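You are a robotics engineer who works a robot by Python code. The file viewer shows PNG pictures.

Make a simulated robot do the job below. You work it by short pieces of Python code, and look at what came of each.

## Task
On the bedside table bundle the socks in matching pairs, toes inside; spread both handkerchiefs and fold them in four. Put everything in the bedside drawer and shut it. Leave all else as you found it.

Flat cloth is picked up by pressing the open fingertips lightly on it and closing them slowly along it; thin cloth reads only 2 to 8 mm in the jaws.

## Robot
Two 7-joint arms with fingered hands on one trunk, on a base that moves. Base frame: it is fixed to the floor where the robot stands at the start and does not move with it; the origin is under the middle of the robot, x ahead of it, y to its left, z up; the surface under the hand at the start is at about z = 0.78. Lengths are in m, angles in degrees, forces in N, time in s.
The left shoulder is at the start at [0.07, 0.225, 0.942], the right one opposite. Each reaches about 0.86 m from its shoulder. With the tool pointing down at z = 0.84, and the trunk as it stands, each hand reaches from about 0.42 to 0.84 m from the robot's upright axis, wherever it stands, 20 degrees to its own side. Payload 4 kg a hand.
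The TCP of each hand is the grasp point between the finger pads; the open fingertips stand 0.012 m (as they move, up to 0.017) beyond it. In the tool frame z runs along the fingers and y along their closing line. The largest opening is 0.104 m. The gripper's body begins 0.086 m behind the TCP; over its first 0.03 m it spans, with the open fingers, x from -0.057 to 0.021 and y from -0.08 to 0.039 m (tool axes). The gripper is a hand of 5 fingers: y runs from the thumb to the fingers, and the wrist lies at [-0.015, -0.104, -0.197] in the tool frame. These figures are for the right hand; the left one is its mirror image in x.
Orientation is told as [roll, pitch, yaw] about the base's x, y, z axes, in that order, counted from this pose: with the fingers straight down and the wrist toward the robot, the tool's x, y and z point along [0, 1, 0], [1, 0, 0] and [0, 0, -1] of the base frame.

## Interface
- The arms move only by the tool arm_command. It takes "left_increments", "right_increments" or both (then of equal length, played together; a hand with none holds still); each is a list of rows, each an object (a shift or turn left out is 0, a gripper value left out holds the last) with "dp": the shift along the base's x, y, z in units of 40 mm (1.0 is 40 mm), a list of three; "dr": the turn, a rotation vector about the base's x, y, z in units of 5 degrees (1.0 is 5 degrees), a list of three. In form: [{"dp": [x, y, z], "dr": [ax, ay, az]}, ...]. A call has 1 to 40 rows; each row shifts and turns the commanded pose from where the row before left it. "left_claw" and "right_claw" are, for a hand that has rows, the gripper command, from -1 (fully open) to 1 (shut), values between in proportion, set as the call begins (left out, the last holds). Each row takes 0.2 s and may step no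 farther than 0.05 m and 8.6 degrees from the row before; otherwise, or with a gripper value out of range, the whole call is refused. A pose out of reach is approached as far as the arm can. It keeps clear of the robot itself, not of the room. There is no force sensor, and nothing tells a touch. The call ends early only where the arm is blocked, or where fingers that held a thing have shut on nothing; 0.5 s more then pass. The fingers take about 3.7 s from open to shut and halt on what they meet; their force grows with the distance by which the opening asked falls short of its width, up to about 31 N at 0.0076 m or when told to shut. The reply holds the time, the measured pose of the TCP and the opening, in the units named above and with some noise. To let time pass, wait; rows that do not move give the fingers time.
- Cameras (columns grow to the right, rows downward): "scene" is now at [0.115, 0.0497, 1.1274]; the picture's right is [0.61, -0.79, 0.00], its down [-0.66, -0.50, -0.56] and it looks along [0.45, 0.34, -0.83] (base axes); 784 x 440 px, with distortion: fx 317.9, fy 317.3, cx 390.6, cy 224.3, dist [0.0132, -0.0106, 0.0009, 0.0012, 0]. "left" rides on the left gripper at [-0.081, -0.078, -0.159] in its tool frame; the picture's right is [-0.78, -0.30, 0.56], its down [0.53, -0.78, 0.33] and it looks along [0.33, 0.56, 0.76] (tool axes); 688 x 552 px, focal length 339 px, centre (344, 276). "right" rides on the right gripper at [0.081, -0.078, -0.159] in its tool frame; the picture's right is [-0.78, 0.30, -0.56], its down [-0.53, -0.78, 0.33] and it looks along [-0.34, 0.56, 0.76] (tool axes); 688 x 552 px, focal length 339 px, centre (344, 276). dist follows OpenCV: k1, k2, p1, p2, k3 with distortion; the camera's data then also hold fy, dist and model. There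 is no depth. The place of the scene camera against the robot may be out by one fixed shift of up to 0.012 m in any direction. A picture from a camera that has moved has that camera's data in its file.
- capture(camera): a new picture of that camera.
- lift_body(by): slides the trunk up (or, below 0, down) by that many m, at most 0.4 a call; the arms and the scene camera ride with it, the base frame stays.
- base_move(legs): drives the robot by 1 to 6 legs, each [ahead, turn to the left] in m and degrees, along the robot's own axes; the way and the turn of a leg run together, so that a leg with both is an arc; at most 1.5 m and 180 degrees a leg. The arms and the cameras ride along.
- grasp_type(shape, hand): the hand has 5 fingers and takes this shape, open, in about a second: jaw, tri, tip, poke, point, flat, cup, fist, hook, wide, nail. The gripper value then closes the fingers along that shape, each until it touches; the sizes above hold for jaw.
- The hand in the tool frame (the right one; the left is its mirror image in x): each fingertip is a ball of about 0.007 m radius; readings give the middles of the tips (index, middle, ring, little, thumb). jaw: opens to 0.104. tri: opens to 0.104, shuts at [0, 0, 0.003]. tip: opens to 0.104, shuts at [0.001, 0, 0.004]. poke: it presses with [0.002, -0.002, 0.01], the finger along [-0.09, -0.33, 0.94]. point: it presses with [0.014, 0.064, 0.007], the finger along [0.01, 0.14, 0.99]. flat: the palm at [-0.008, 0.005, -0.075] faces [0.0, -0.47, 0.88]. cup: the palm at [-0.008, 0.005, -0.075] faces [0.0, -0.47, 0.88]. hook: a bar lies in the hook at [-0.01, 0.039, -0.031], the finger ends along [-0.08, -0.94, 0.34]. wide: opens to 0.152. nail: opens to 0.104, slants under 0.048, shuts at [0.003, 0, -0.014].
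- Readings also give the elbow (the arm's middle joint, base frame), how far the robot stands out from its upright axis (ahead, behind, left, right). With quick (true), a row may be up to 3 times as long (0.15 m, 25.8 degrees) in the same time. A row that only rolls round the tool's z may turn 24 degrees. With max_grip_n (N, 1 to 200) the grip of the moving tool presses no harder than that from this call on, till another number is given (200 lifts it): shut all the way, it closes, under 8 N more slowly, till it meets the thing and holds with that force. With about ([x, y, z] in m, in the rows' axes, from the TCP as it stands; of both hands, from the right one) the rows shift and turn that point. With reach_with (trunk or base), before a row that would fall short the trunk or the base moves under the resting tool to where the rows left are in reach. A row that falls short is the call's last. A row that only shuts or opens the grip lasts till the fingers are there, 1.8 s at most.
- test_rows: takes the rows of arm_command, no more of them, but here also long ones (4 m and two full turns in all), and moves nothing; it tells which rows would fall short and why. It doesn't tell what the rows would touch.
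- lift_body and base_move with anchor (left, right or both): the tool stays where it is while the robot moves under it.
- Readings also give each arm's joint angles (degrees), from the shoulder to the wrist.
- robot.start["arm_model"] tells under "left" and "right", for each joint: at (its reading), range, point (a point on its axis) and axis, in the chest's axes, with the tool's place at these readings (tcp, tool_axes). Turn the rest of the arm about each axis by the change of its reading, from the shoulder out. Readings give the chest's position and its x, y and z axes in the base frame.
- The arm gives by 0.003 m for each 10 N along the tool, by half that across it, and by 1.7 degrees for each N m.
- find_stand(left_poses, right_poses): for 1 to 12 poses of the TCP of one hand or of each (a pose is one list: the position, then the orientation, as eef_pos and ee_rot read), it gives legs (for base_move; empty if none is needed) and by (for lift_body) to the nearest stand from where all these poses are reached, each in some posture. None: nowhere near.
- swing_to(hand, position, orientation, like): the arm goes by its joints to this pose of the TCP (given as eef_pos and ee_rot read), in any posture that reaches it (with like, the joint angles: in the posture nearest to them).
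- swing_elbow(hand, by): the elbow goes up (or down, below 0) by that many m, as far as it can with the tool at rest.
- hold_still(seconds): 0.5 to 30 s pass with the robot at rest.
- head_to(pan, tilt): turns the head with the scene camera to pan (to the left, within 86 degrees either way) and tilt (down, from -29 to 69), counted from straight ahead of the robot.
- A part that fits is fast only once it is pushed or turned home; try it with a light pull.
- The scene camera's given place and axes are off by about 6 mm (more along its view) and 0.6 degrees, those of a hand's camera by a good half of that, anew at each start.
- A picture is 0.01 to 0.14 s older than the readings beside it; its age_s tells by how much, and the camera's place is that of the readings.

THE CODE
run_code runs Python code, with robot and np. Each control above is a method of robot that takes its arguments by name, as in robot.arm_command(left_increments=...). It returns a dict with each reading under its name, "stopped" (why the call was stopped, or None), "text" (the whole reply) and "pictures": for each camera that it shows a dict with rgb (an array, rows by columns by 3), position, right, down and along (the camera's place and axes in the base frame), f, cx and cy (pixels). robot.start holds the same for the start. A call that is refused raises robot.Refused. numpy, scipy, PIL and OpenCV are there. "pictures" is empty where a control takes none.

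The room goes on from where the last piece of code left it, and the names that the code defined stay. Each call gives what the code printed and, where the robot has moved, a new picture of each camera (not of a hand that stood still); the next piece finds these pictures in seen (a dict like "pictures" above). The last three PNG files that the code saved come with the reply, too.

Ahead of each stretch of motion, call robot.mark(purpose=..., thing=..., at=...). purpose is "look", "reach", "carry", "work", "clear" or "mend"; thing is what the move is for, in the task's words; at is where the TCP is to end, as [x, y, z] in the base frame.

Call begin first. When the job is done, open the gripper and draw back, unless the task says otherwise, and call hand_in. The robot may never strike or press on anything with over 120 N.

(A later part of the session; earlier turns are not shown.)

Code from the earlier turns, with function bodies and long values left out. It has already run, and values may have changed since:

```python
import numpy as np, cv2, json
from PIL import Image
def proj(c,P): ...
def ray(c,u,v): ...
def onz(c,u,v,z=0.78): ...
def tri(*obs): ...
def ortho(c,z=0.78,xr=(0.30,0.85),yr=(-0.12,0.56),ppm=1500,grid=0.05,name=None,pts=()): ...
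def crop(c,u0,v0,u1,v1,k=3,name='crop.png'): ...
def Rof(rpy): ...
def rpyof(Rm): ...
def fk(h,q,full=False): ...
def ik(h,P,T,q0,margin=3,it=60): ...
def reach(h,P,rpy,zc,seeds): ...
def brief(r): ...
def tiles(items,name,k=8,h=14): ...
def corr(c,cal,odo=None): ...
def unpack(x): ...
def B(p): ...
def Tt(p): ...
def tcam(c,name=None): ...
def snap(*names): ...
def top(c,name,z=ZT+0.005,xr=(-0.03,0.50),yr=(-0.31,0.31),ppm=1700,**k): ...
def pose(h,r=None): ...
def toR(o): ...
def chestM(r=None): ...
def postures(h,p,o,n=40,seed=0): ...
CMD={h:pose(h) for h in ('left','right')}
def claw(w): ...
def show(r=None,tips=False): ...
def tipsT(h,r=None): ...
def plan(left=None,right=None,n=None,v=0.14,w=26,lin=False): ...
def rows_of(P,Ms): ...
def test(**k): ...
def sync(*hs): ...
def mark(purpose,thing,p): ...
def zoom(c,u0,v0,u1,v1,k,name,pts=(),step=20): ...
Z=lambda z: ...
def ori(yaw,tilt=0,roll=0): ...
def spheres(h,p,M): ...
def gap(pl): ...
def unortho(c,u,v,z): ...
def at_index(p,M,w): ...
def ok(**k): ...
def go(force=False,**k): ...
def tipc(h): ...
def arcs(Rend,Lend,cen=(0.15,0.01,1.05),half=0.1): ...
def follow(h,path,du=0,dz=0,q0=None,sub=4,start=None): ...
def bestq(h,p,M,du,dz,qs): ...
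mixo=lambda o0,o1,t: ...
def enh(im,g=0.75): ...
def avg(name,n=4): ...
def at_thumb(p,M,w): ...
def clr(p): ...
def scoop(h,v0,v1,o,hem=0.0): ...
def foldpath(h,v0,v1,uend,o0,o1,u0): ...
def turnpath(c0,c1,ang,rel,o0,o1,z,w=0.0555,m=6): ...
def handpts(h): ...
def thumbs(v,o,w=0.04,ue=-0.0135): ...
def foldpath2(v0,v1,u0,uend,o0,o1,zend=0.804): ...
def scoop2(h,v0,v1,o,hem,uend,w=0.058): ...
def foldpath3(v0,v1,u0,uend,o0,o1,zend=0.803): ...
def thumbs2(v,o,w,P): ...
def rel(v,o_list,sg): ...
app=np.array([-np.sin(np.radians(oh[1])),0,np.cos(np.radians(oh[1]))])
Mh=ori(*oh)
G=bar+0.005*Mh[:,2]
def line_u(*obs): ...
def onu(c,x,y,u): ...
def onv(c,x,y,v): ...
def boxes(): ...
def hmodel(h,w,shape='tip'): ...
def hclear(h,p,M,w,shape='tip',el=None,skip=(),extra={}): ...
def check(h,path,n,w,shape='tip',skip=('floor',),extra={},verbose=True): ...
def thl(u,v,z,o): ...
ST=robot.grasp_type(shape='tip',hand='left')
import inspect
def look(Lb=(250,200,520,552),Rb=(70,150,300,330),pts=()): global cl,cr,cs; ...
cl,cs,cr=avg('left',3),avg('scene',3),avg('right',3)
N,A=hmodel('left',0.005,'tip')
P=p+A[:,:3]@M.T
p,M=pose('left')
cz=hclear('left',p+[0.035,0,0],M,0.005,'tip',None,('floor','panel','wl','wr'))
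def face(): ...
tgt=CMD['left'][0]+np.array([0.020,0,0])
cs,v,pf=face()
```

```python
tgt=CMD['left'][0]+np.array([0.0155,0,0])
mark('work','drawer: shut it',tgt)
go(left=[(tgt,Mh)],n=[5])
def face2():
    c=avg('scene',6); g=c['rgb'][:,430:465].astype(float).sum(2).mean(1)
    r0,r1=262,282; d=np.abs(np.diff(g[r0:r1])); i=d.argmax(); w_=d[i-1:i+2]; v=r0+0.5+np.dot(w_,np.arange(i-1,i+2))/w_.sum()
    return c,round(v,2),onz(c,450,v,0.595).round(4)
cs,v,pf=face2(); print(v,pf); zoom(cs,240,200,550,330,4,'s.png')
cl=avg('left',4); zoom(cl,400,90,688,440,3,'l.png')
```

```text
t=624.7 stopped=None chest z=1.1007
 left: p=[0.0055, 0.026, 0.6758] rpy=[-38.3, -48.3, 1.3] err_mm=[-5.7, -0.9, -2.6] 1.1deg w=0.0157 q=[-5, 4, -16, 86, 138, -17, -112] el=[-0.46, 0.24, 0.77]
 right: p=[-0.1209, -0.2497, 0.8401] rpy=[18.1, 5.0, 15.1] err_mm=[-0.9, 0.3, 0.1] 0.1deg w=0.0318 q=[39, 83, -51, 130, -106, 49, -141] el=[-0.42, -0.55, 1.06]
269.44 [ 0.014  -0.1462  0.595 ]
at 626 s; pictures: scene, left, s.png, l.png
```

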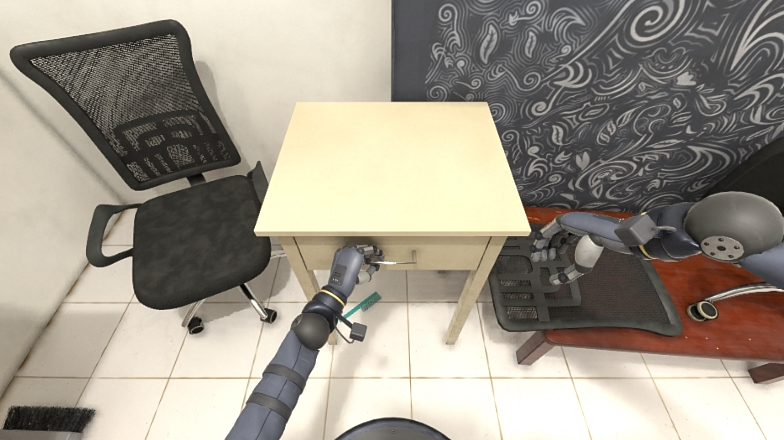

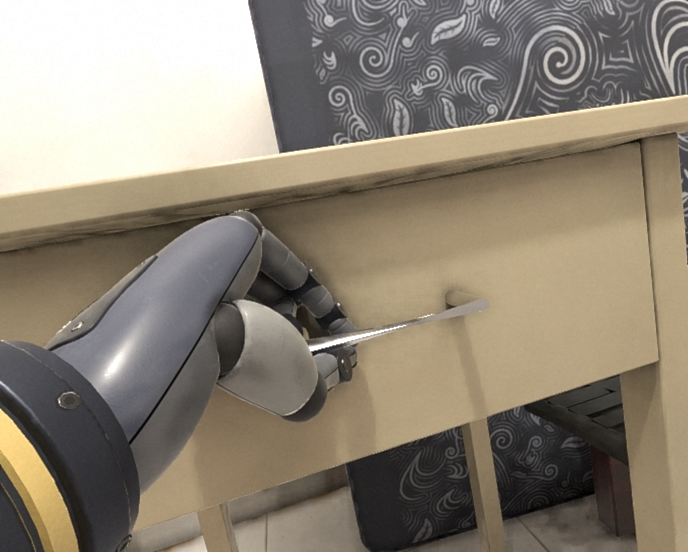

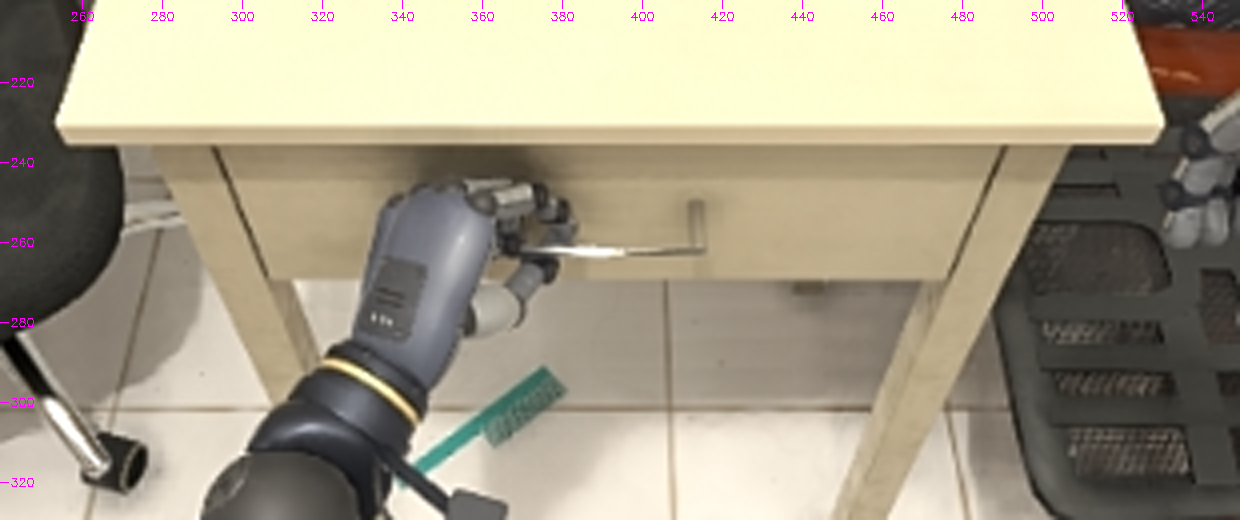

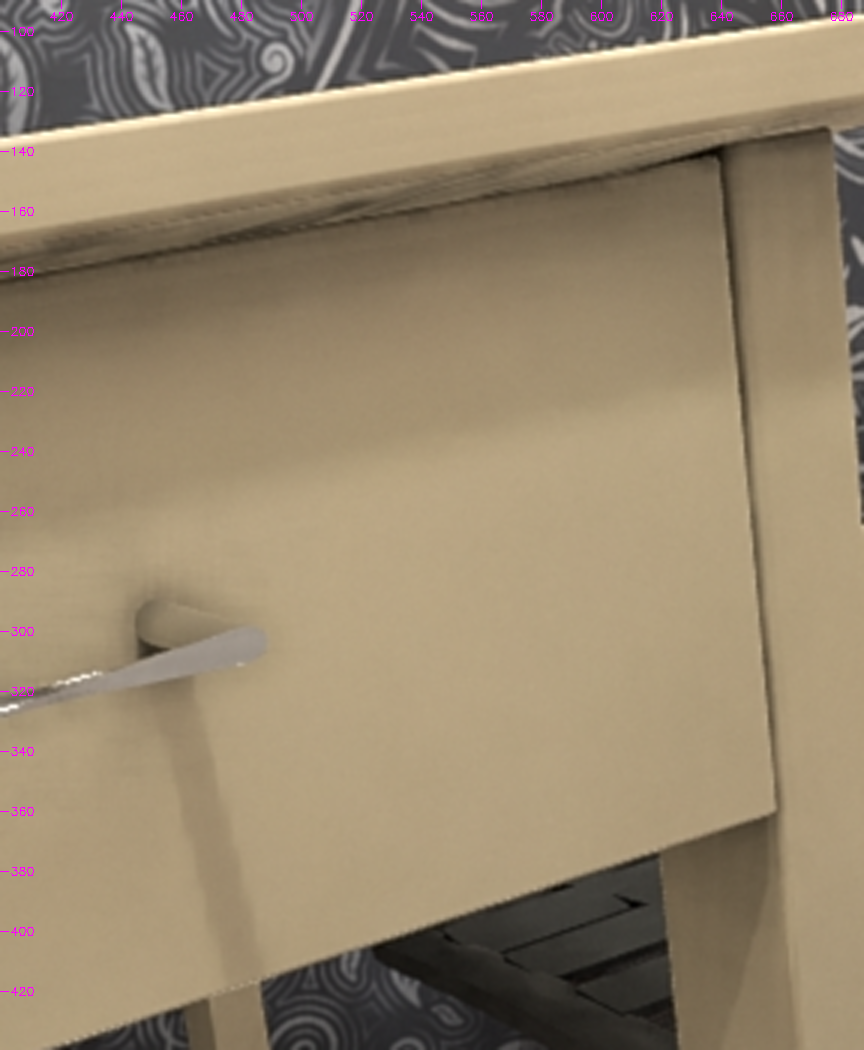

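```python
tgt=CMD['left'][0]+np.array([0.0025,0,0])
go(left=[(tgt,Mh)],n=[2])
print(face2()[1:])
mark('clear','drawer handle',G+0.026*app+np.array([0,0.012,0]))
try:
    go(left=[(G+np.array([0.010,0,0]),Mh)],n=[2],lw=0.027,grip=200)
    go(left=[(G,Mh),(G,Mh)],n=[3,1],tips=True)
except RuntimeError as e: print(e)
cl=avg('left',3); zoom(cl,200,200,520,460,3,'l.png')
print(face2()[1:])
```

```text
t=628.2 stopped=None chest z=1.1007
 left: p=[0.0059, 0.026, 0.6759] rpy=[-38.2, -48.4, 1.4] err_mm=[-7.8, -0.9, -2.5] 1.3deg w=0.0157 q=[-5, 4, -16, 85, 138, -17, -112] el=[-0.46, 0.24, 0.77]
 right: p=[-0.1215, -0.2497, 0.8404] rpy=[18.1, 4.9, 15.1] err_mm=[-1.5, 0.3, 0.4] 0.2deg w=0.0318 q=[39, 83, -51, 130, -106, 49, -141] el=[-0.42, -0.55, 1.06]
(np.float64(269.26), array([ 0.0144, -0.1464,  0.595 ]))
t=629.5 stopped=None chest z=1.1008
 left: p=[-0.0064, 0.0241, 0.6806] rpy=[-38.3, -48.1, 0.3] err_mm=[-2.1, -2.8, 2.2] 0.2deg w=0.0301 q=[-7, 6, -18, 88, 138, -16, -110] el=[-0.47, 0.25, 0.77]
 right: p=[-0.1206, -0.2501, 0.8397] rpy=[18.1, 5.0, 15.1] err_mm=[-0.6, -0.1, -0.3] 0.1deg w=0.0318 q=[39, 83, -51, 130, -106, 49, -141] el=[-0.42, -0.55, 1.06]
t=630.5 stopped=None chest z=1.1007
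 left: p=[-0.0145, 0.0259, 0.6798] rpy=[-38.1, -47.9, 0.3] err_mm=[-0.3, -1.0, 1.4] 0.2deg w=0.0294 q=[-8, 6, -17, 90, 137, -16, -110] el=[-0.48, 0.25, 0.77]
    tips [[0.0013, 0.0245, 0.0048], [0.0092, -0.0041, -0.0469], [0.0252, -0.0073, -0.0549], [0.036, -0.0084, -0.0622], [0.001, -0.0226, 0.0028]] low z [0.6879, 0.6907, 0.6859, 0.6845, 0.6541]
 right: p=[-0.1202, -0.2498, 0.8396] rpy=[18.1, 5.0, 15.1] err_mm=[-0.2, 0.2, -0.4] 0.1deg w=0.0318 q=[39, 83, -51, 130, -106, 49, -141] el=[-0.41, -0.55, 1.06]
    tips [[0.0063, 0.0236, 0.0042], [-0.01, 0.0231, 0.0038], [-0.027, 0.0239, 0.0], [-0.0423, 0.0251, -0.0121], [-0.0001, -0.0232, 0.003]] low z [0.8285, 0.8239, 0.8222, 0.8288, 0.8318]
(np.float64(269.55), array([ 0.0139, -0.1461,  0.595 ]))
at 631 s; pictures: scene, left, l.png
```

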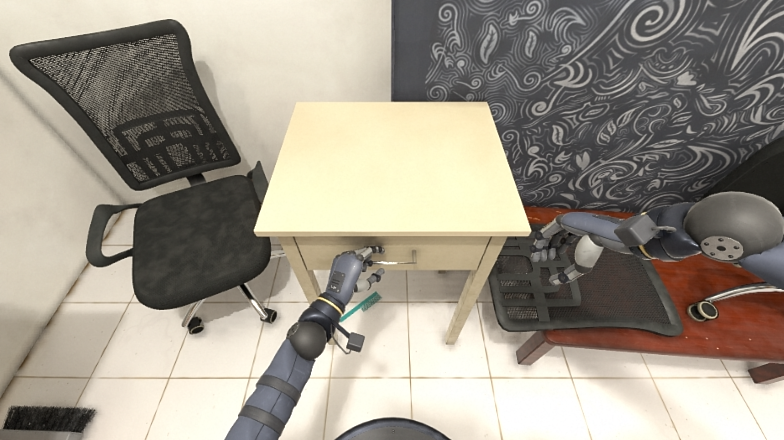

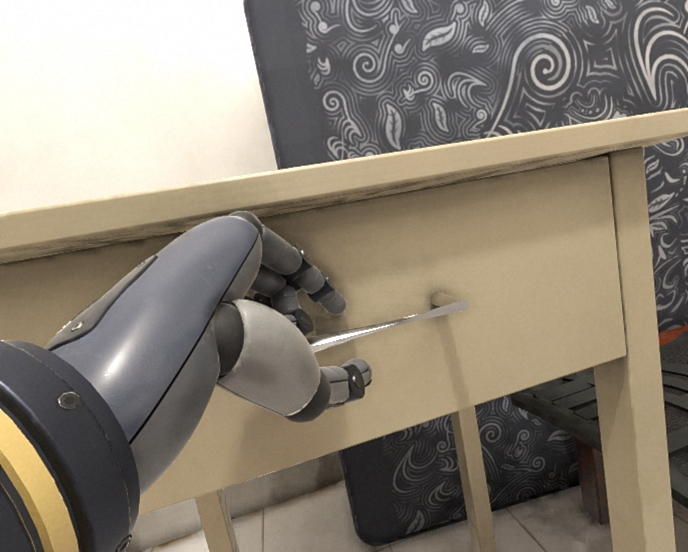

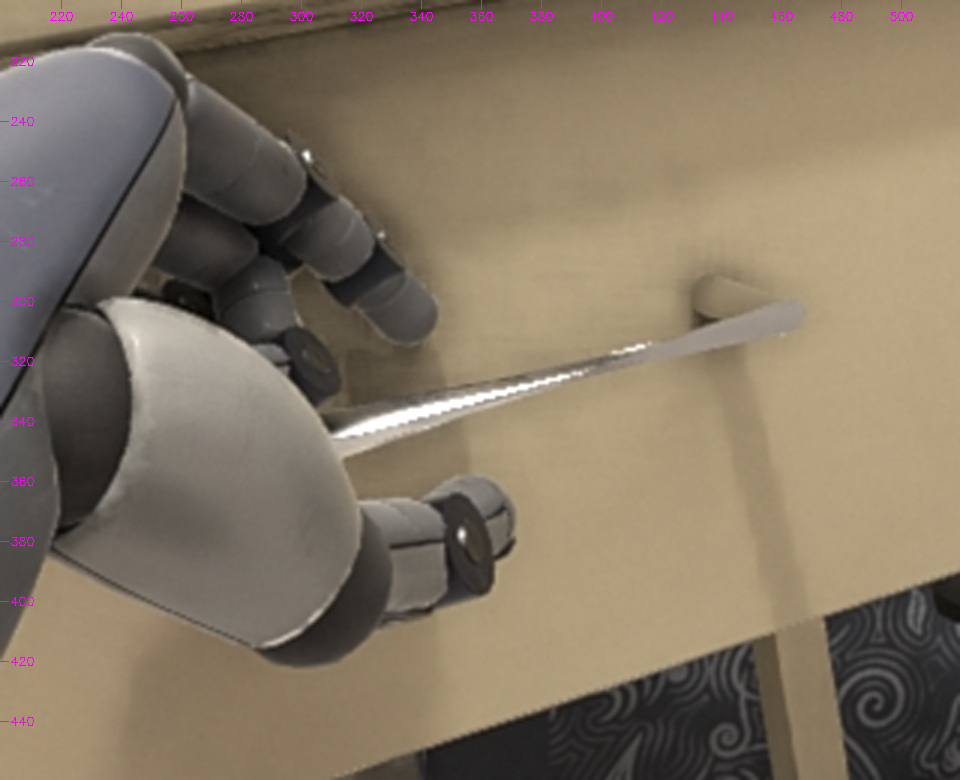

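```python
L1=[(G+0.03*app+np.array([0,0.004,0]),Mh),(G+np.array([-0.06,0.02,0.035]),Mh)]
L2=[(np.array([-0.14,0.09,0.735]),ori(-4,47,-36)),(np.array([-0.20,0.16,0.75]),ori(-8,46,-34))]
R2=[(np.array([-0.145,-0.255,0.84]),ori(13,-8,17)),(np.array([-0.17,-0.26,0.84]),ori(11,-10,16))]
print(ok(left=L1+L2,n=[2,2,4,6]),ok(right=R2,n=[4,6]),follow('left',L1+L2))
assert ok(left=L1+L2,n=[2,2,4,6])[0] and ok(right=R2,n=[4,6])[0]
mark('clear','drawer handle',L2[-1][0])
go(left=L1,n=[2,2])
go(left=L2,right=R2,n=[5,8],lw=0.104,rw=0.104,grip=200)
cs,v,pf=face2(); print(v,pf)
Image.fromarray(cs['rgb']).resize((1568,880),Image.BICUBIC).save('s.png')
```

```text
(True, 'every row is in reach', np.float64(0.284)) (True, 'every row is in reach', np.float64(0.292)) [(True, [-12, 9, -19, 97, 137, -13, -109], [-0.5, 0.27, 0.78]), (True, [-19, 12, -18, 105, 137, -12, -108], [-0.54, 0.29, 0.79]), (True, [-31, 21, -14, 117, 139, -13, -106], [-0.6, 0.34, 0.83]), (True, [-46, 28, 1, 123, 144, -24, -105], [-0.65, 0.38, 0.88])]
t=631.8 stopped=None chest z=1.1004
 left: p=[-0.0746, 0.0466, 0.7147] rpy=[-38.1, -47.8, 0.3] err_mm=[-0.4, -0.3, 1.3] 0.3deg w=0.0248 q=[-19, 13, -19, 106, 139, -11, -110] el=[-0.54, 0.29, 0.79]
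 right: p=[-0.1203, -0.2499, 0.8397] rpy=[18.1, 5.0, 15.1] err_mm=[-0.3, 0.1, -0.3] 0.1deg w=0.0318 q=[39, 83, -51, 130, -106, 49, -141] el=[-0.42, -0.55, 1.06]
t=634.7 stopped=None chest z=1.1006
 left: p=[-0.1998, 0.1594, 0.7512] rpy=[-34.1, -46.2, -7.9] err_mm=[0.2, -0.6, 1.2] 0.2deg w=0.0966 q=[-46, 25, 2, 123, 139, -25, -100] el=[-0.66, 0.36, 0.88]
 right: p=[-0.1702, -0.2597, 0.8397] rpy=[16.1, 10.1, 11.3] err_mm=[-0.2, 0.3, -0.3] 0.3deg w=0.0966 q=[37, 90, -52, 138, -108, 50, -133] el=[-0.44, -0.56, 1.1]
269.46 [ 0.0141 -0.1461  0.595 ]
at 635 s; pictures: scene, right, left, s.png
```

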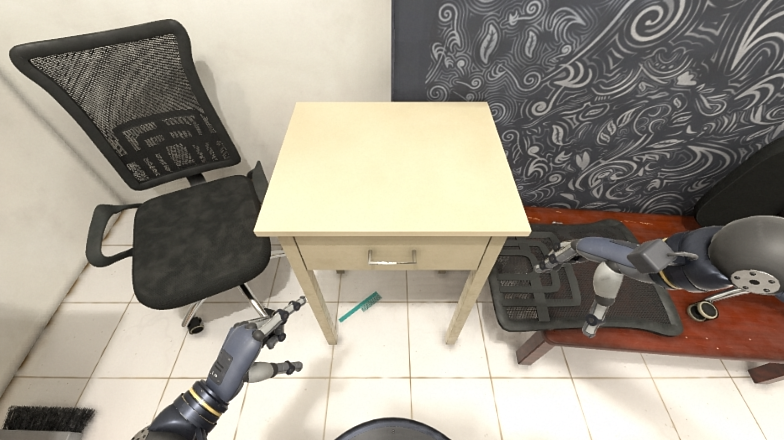

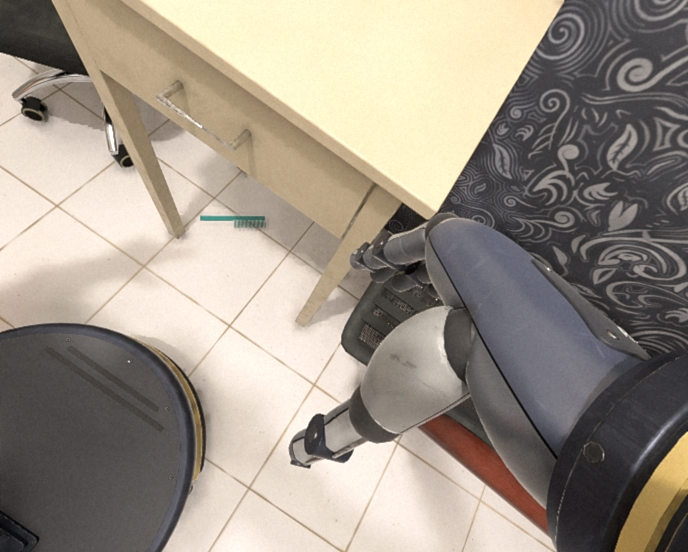

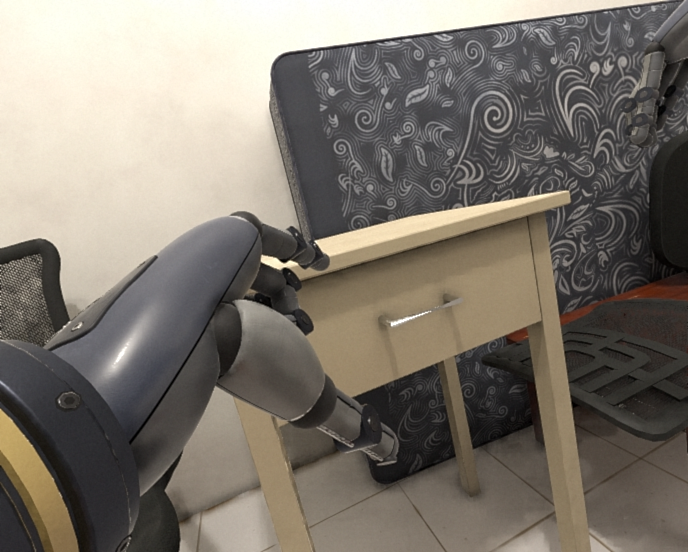

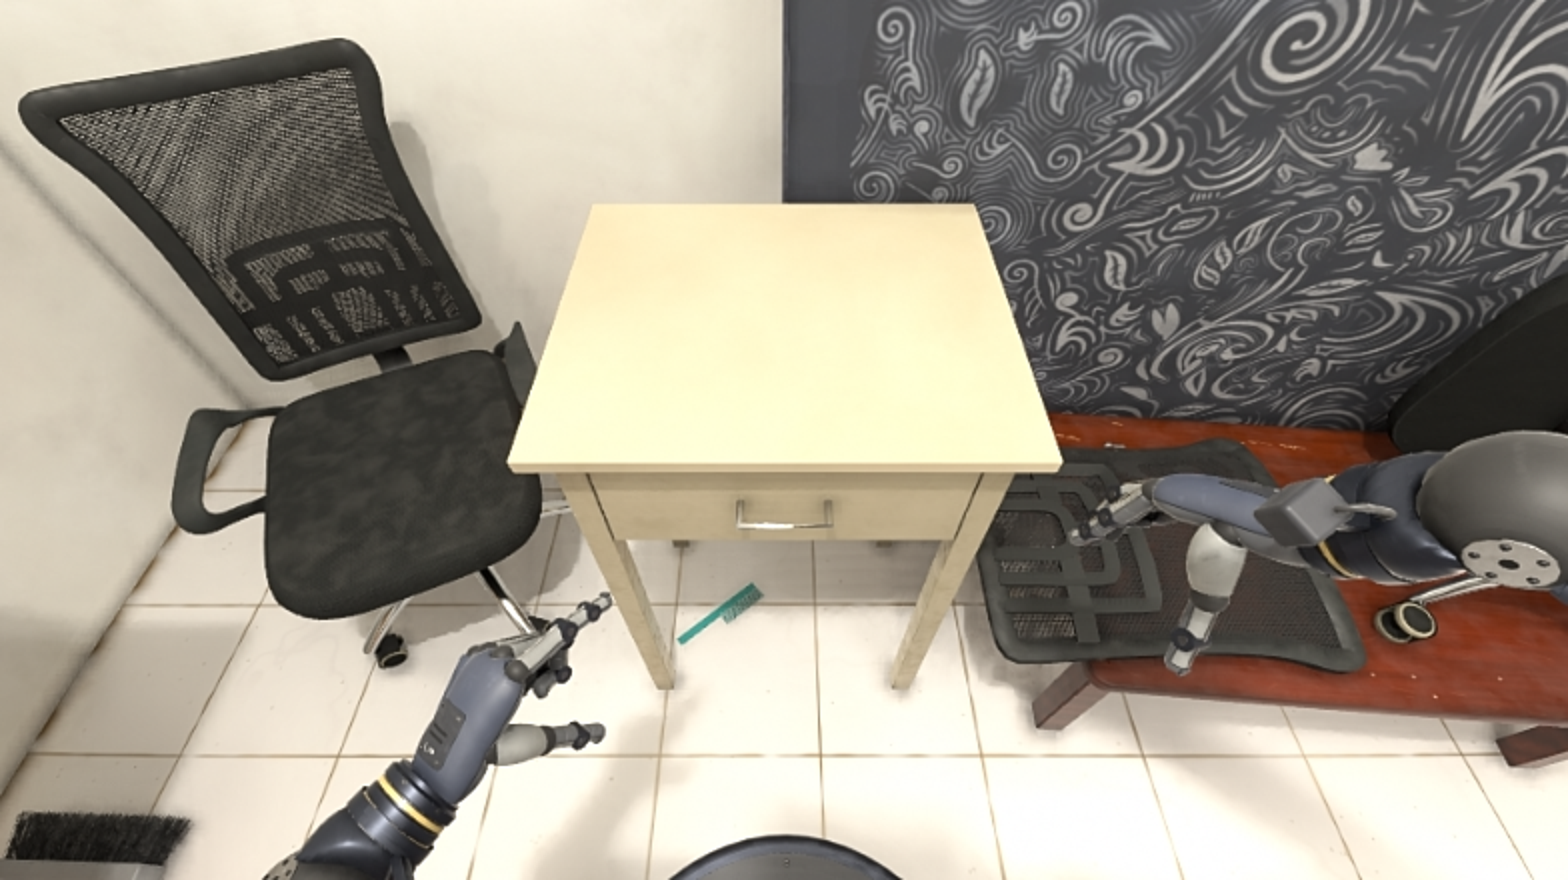

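Request:
hand_in()

```text
Handed in.
```

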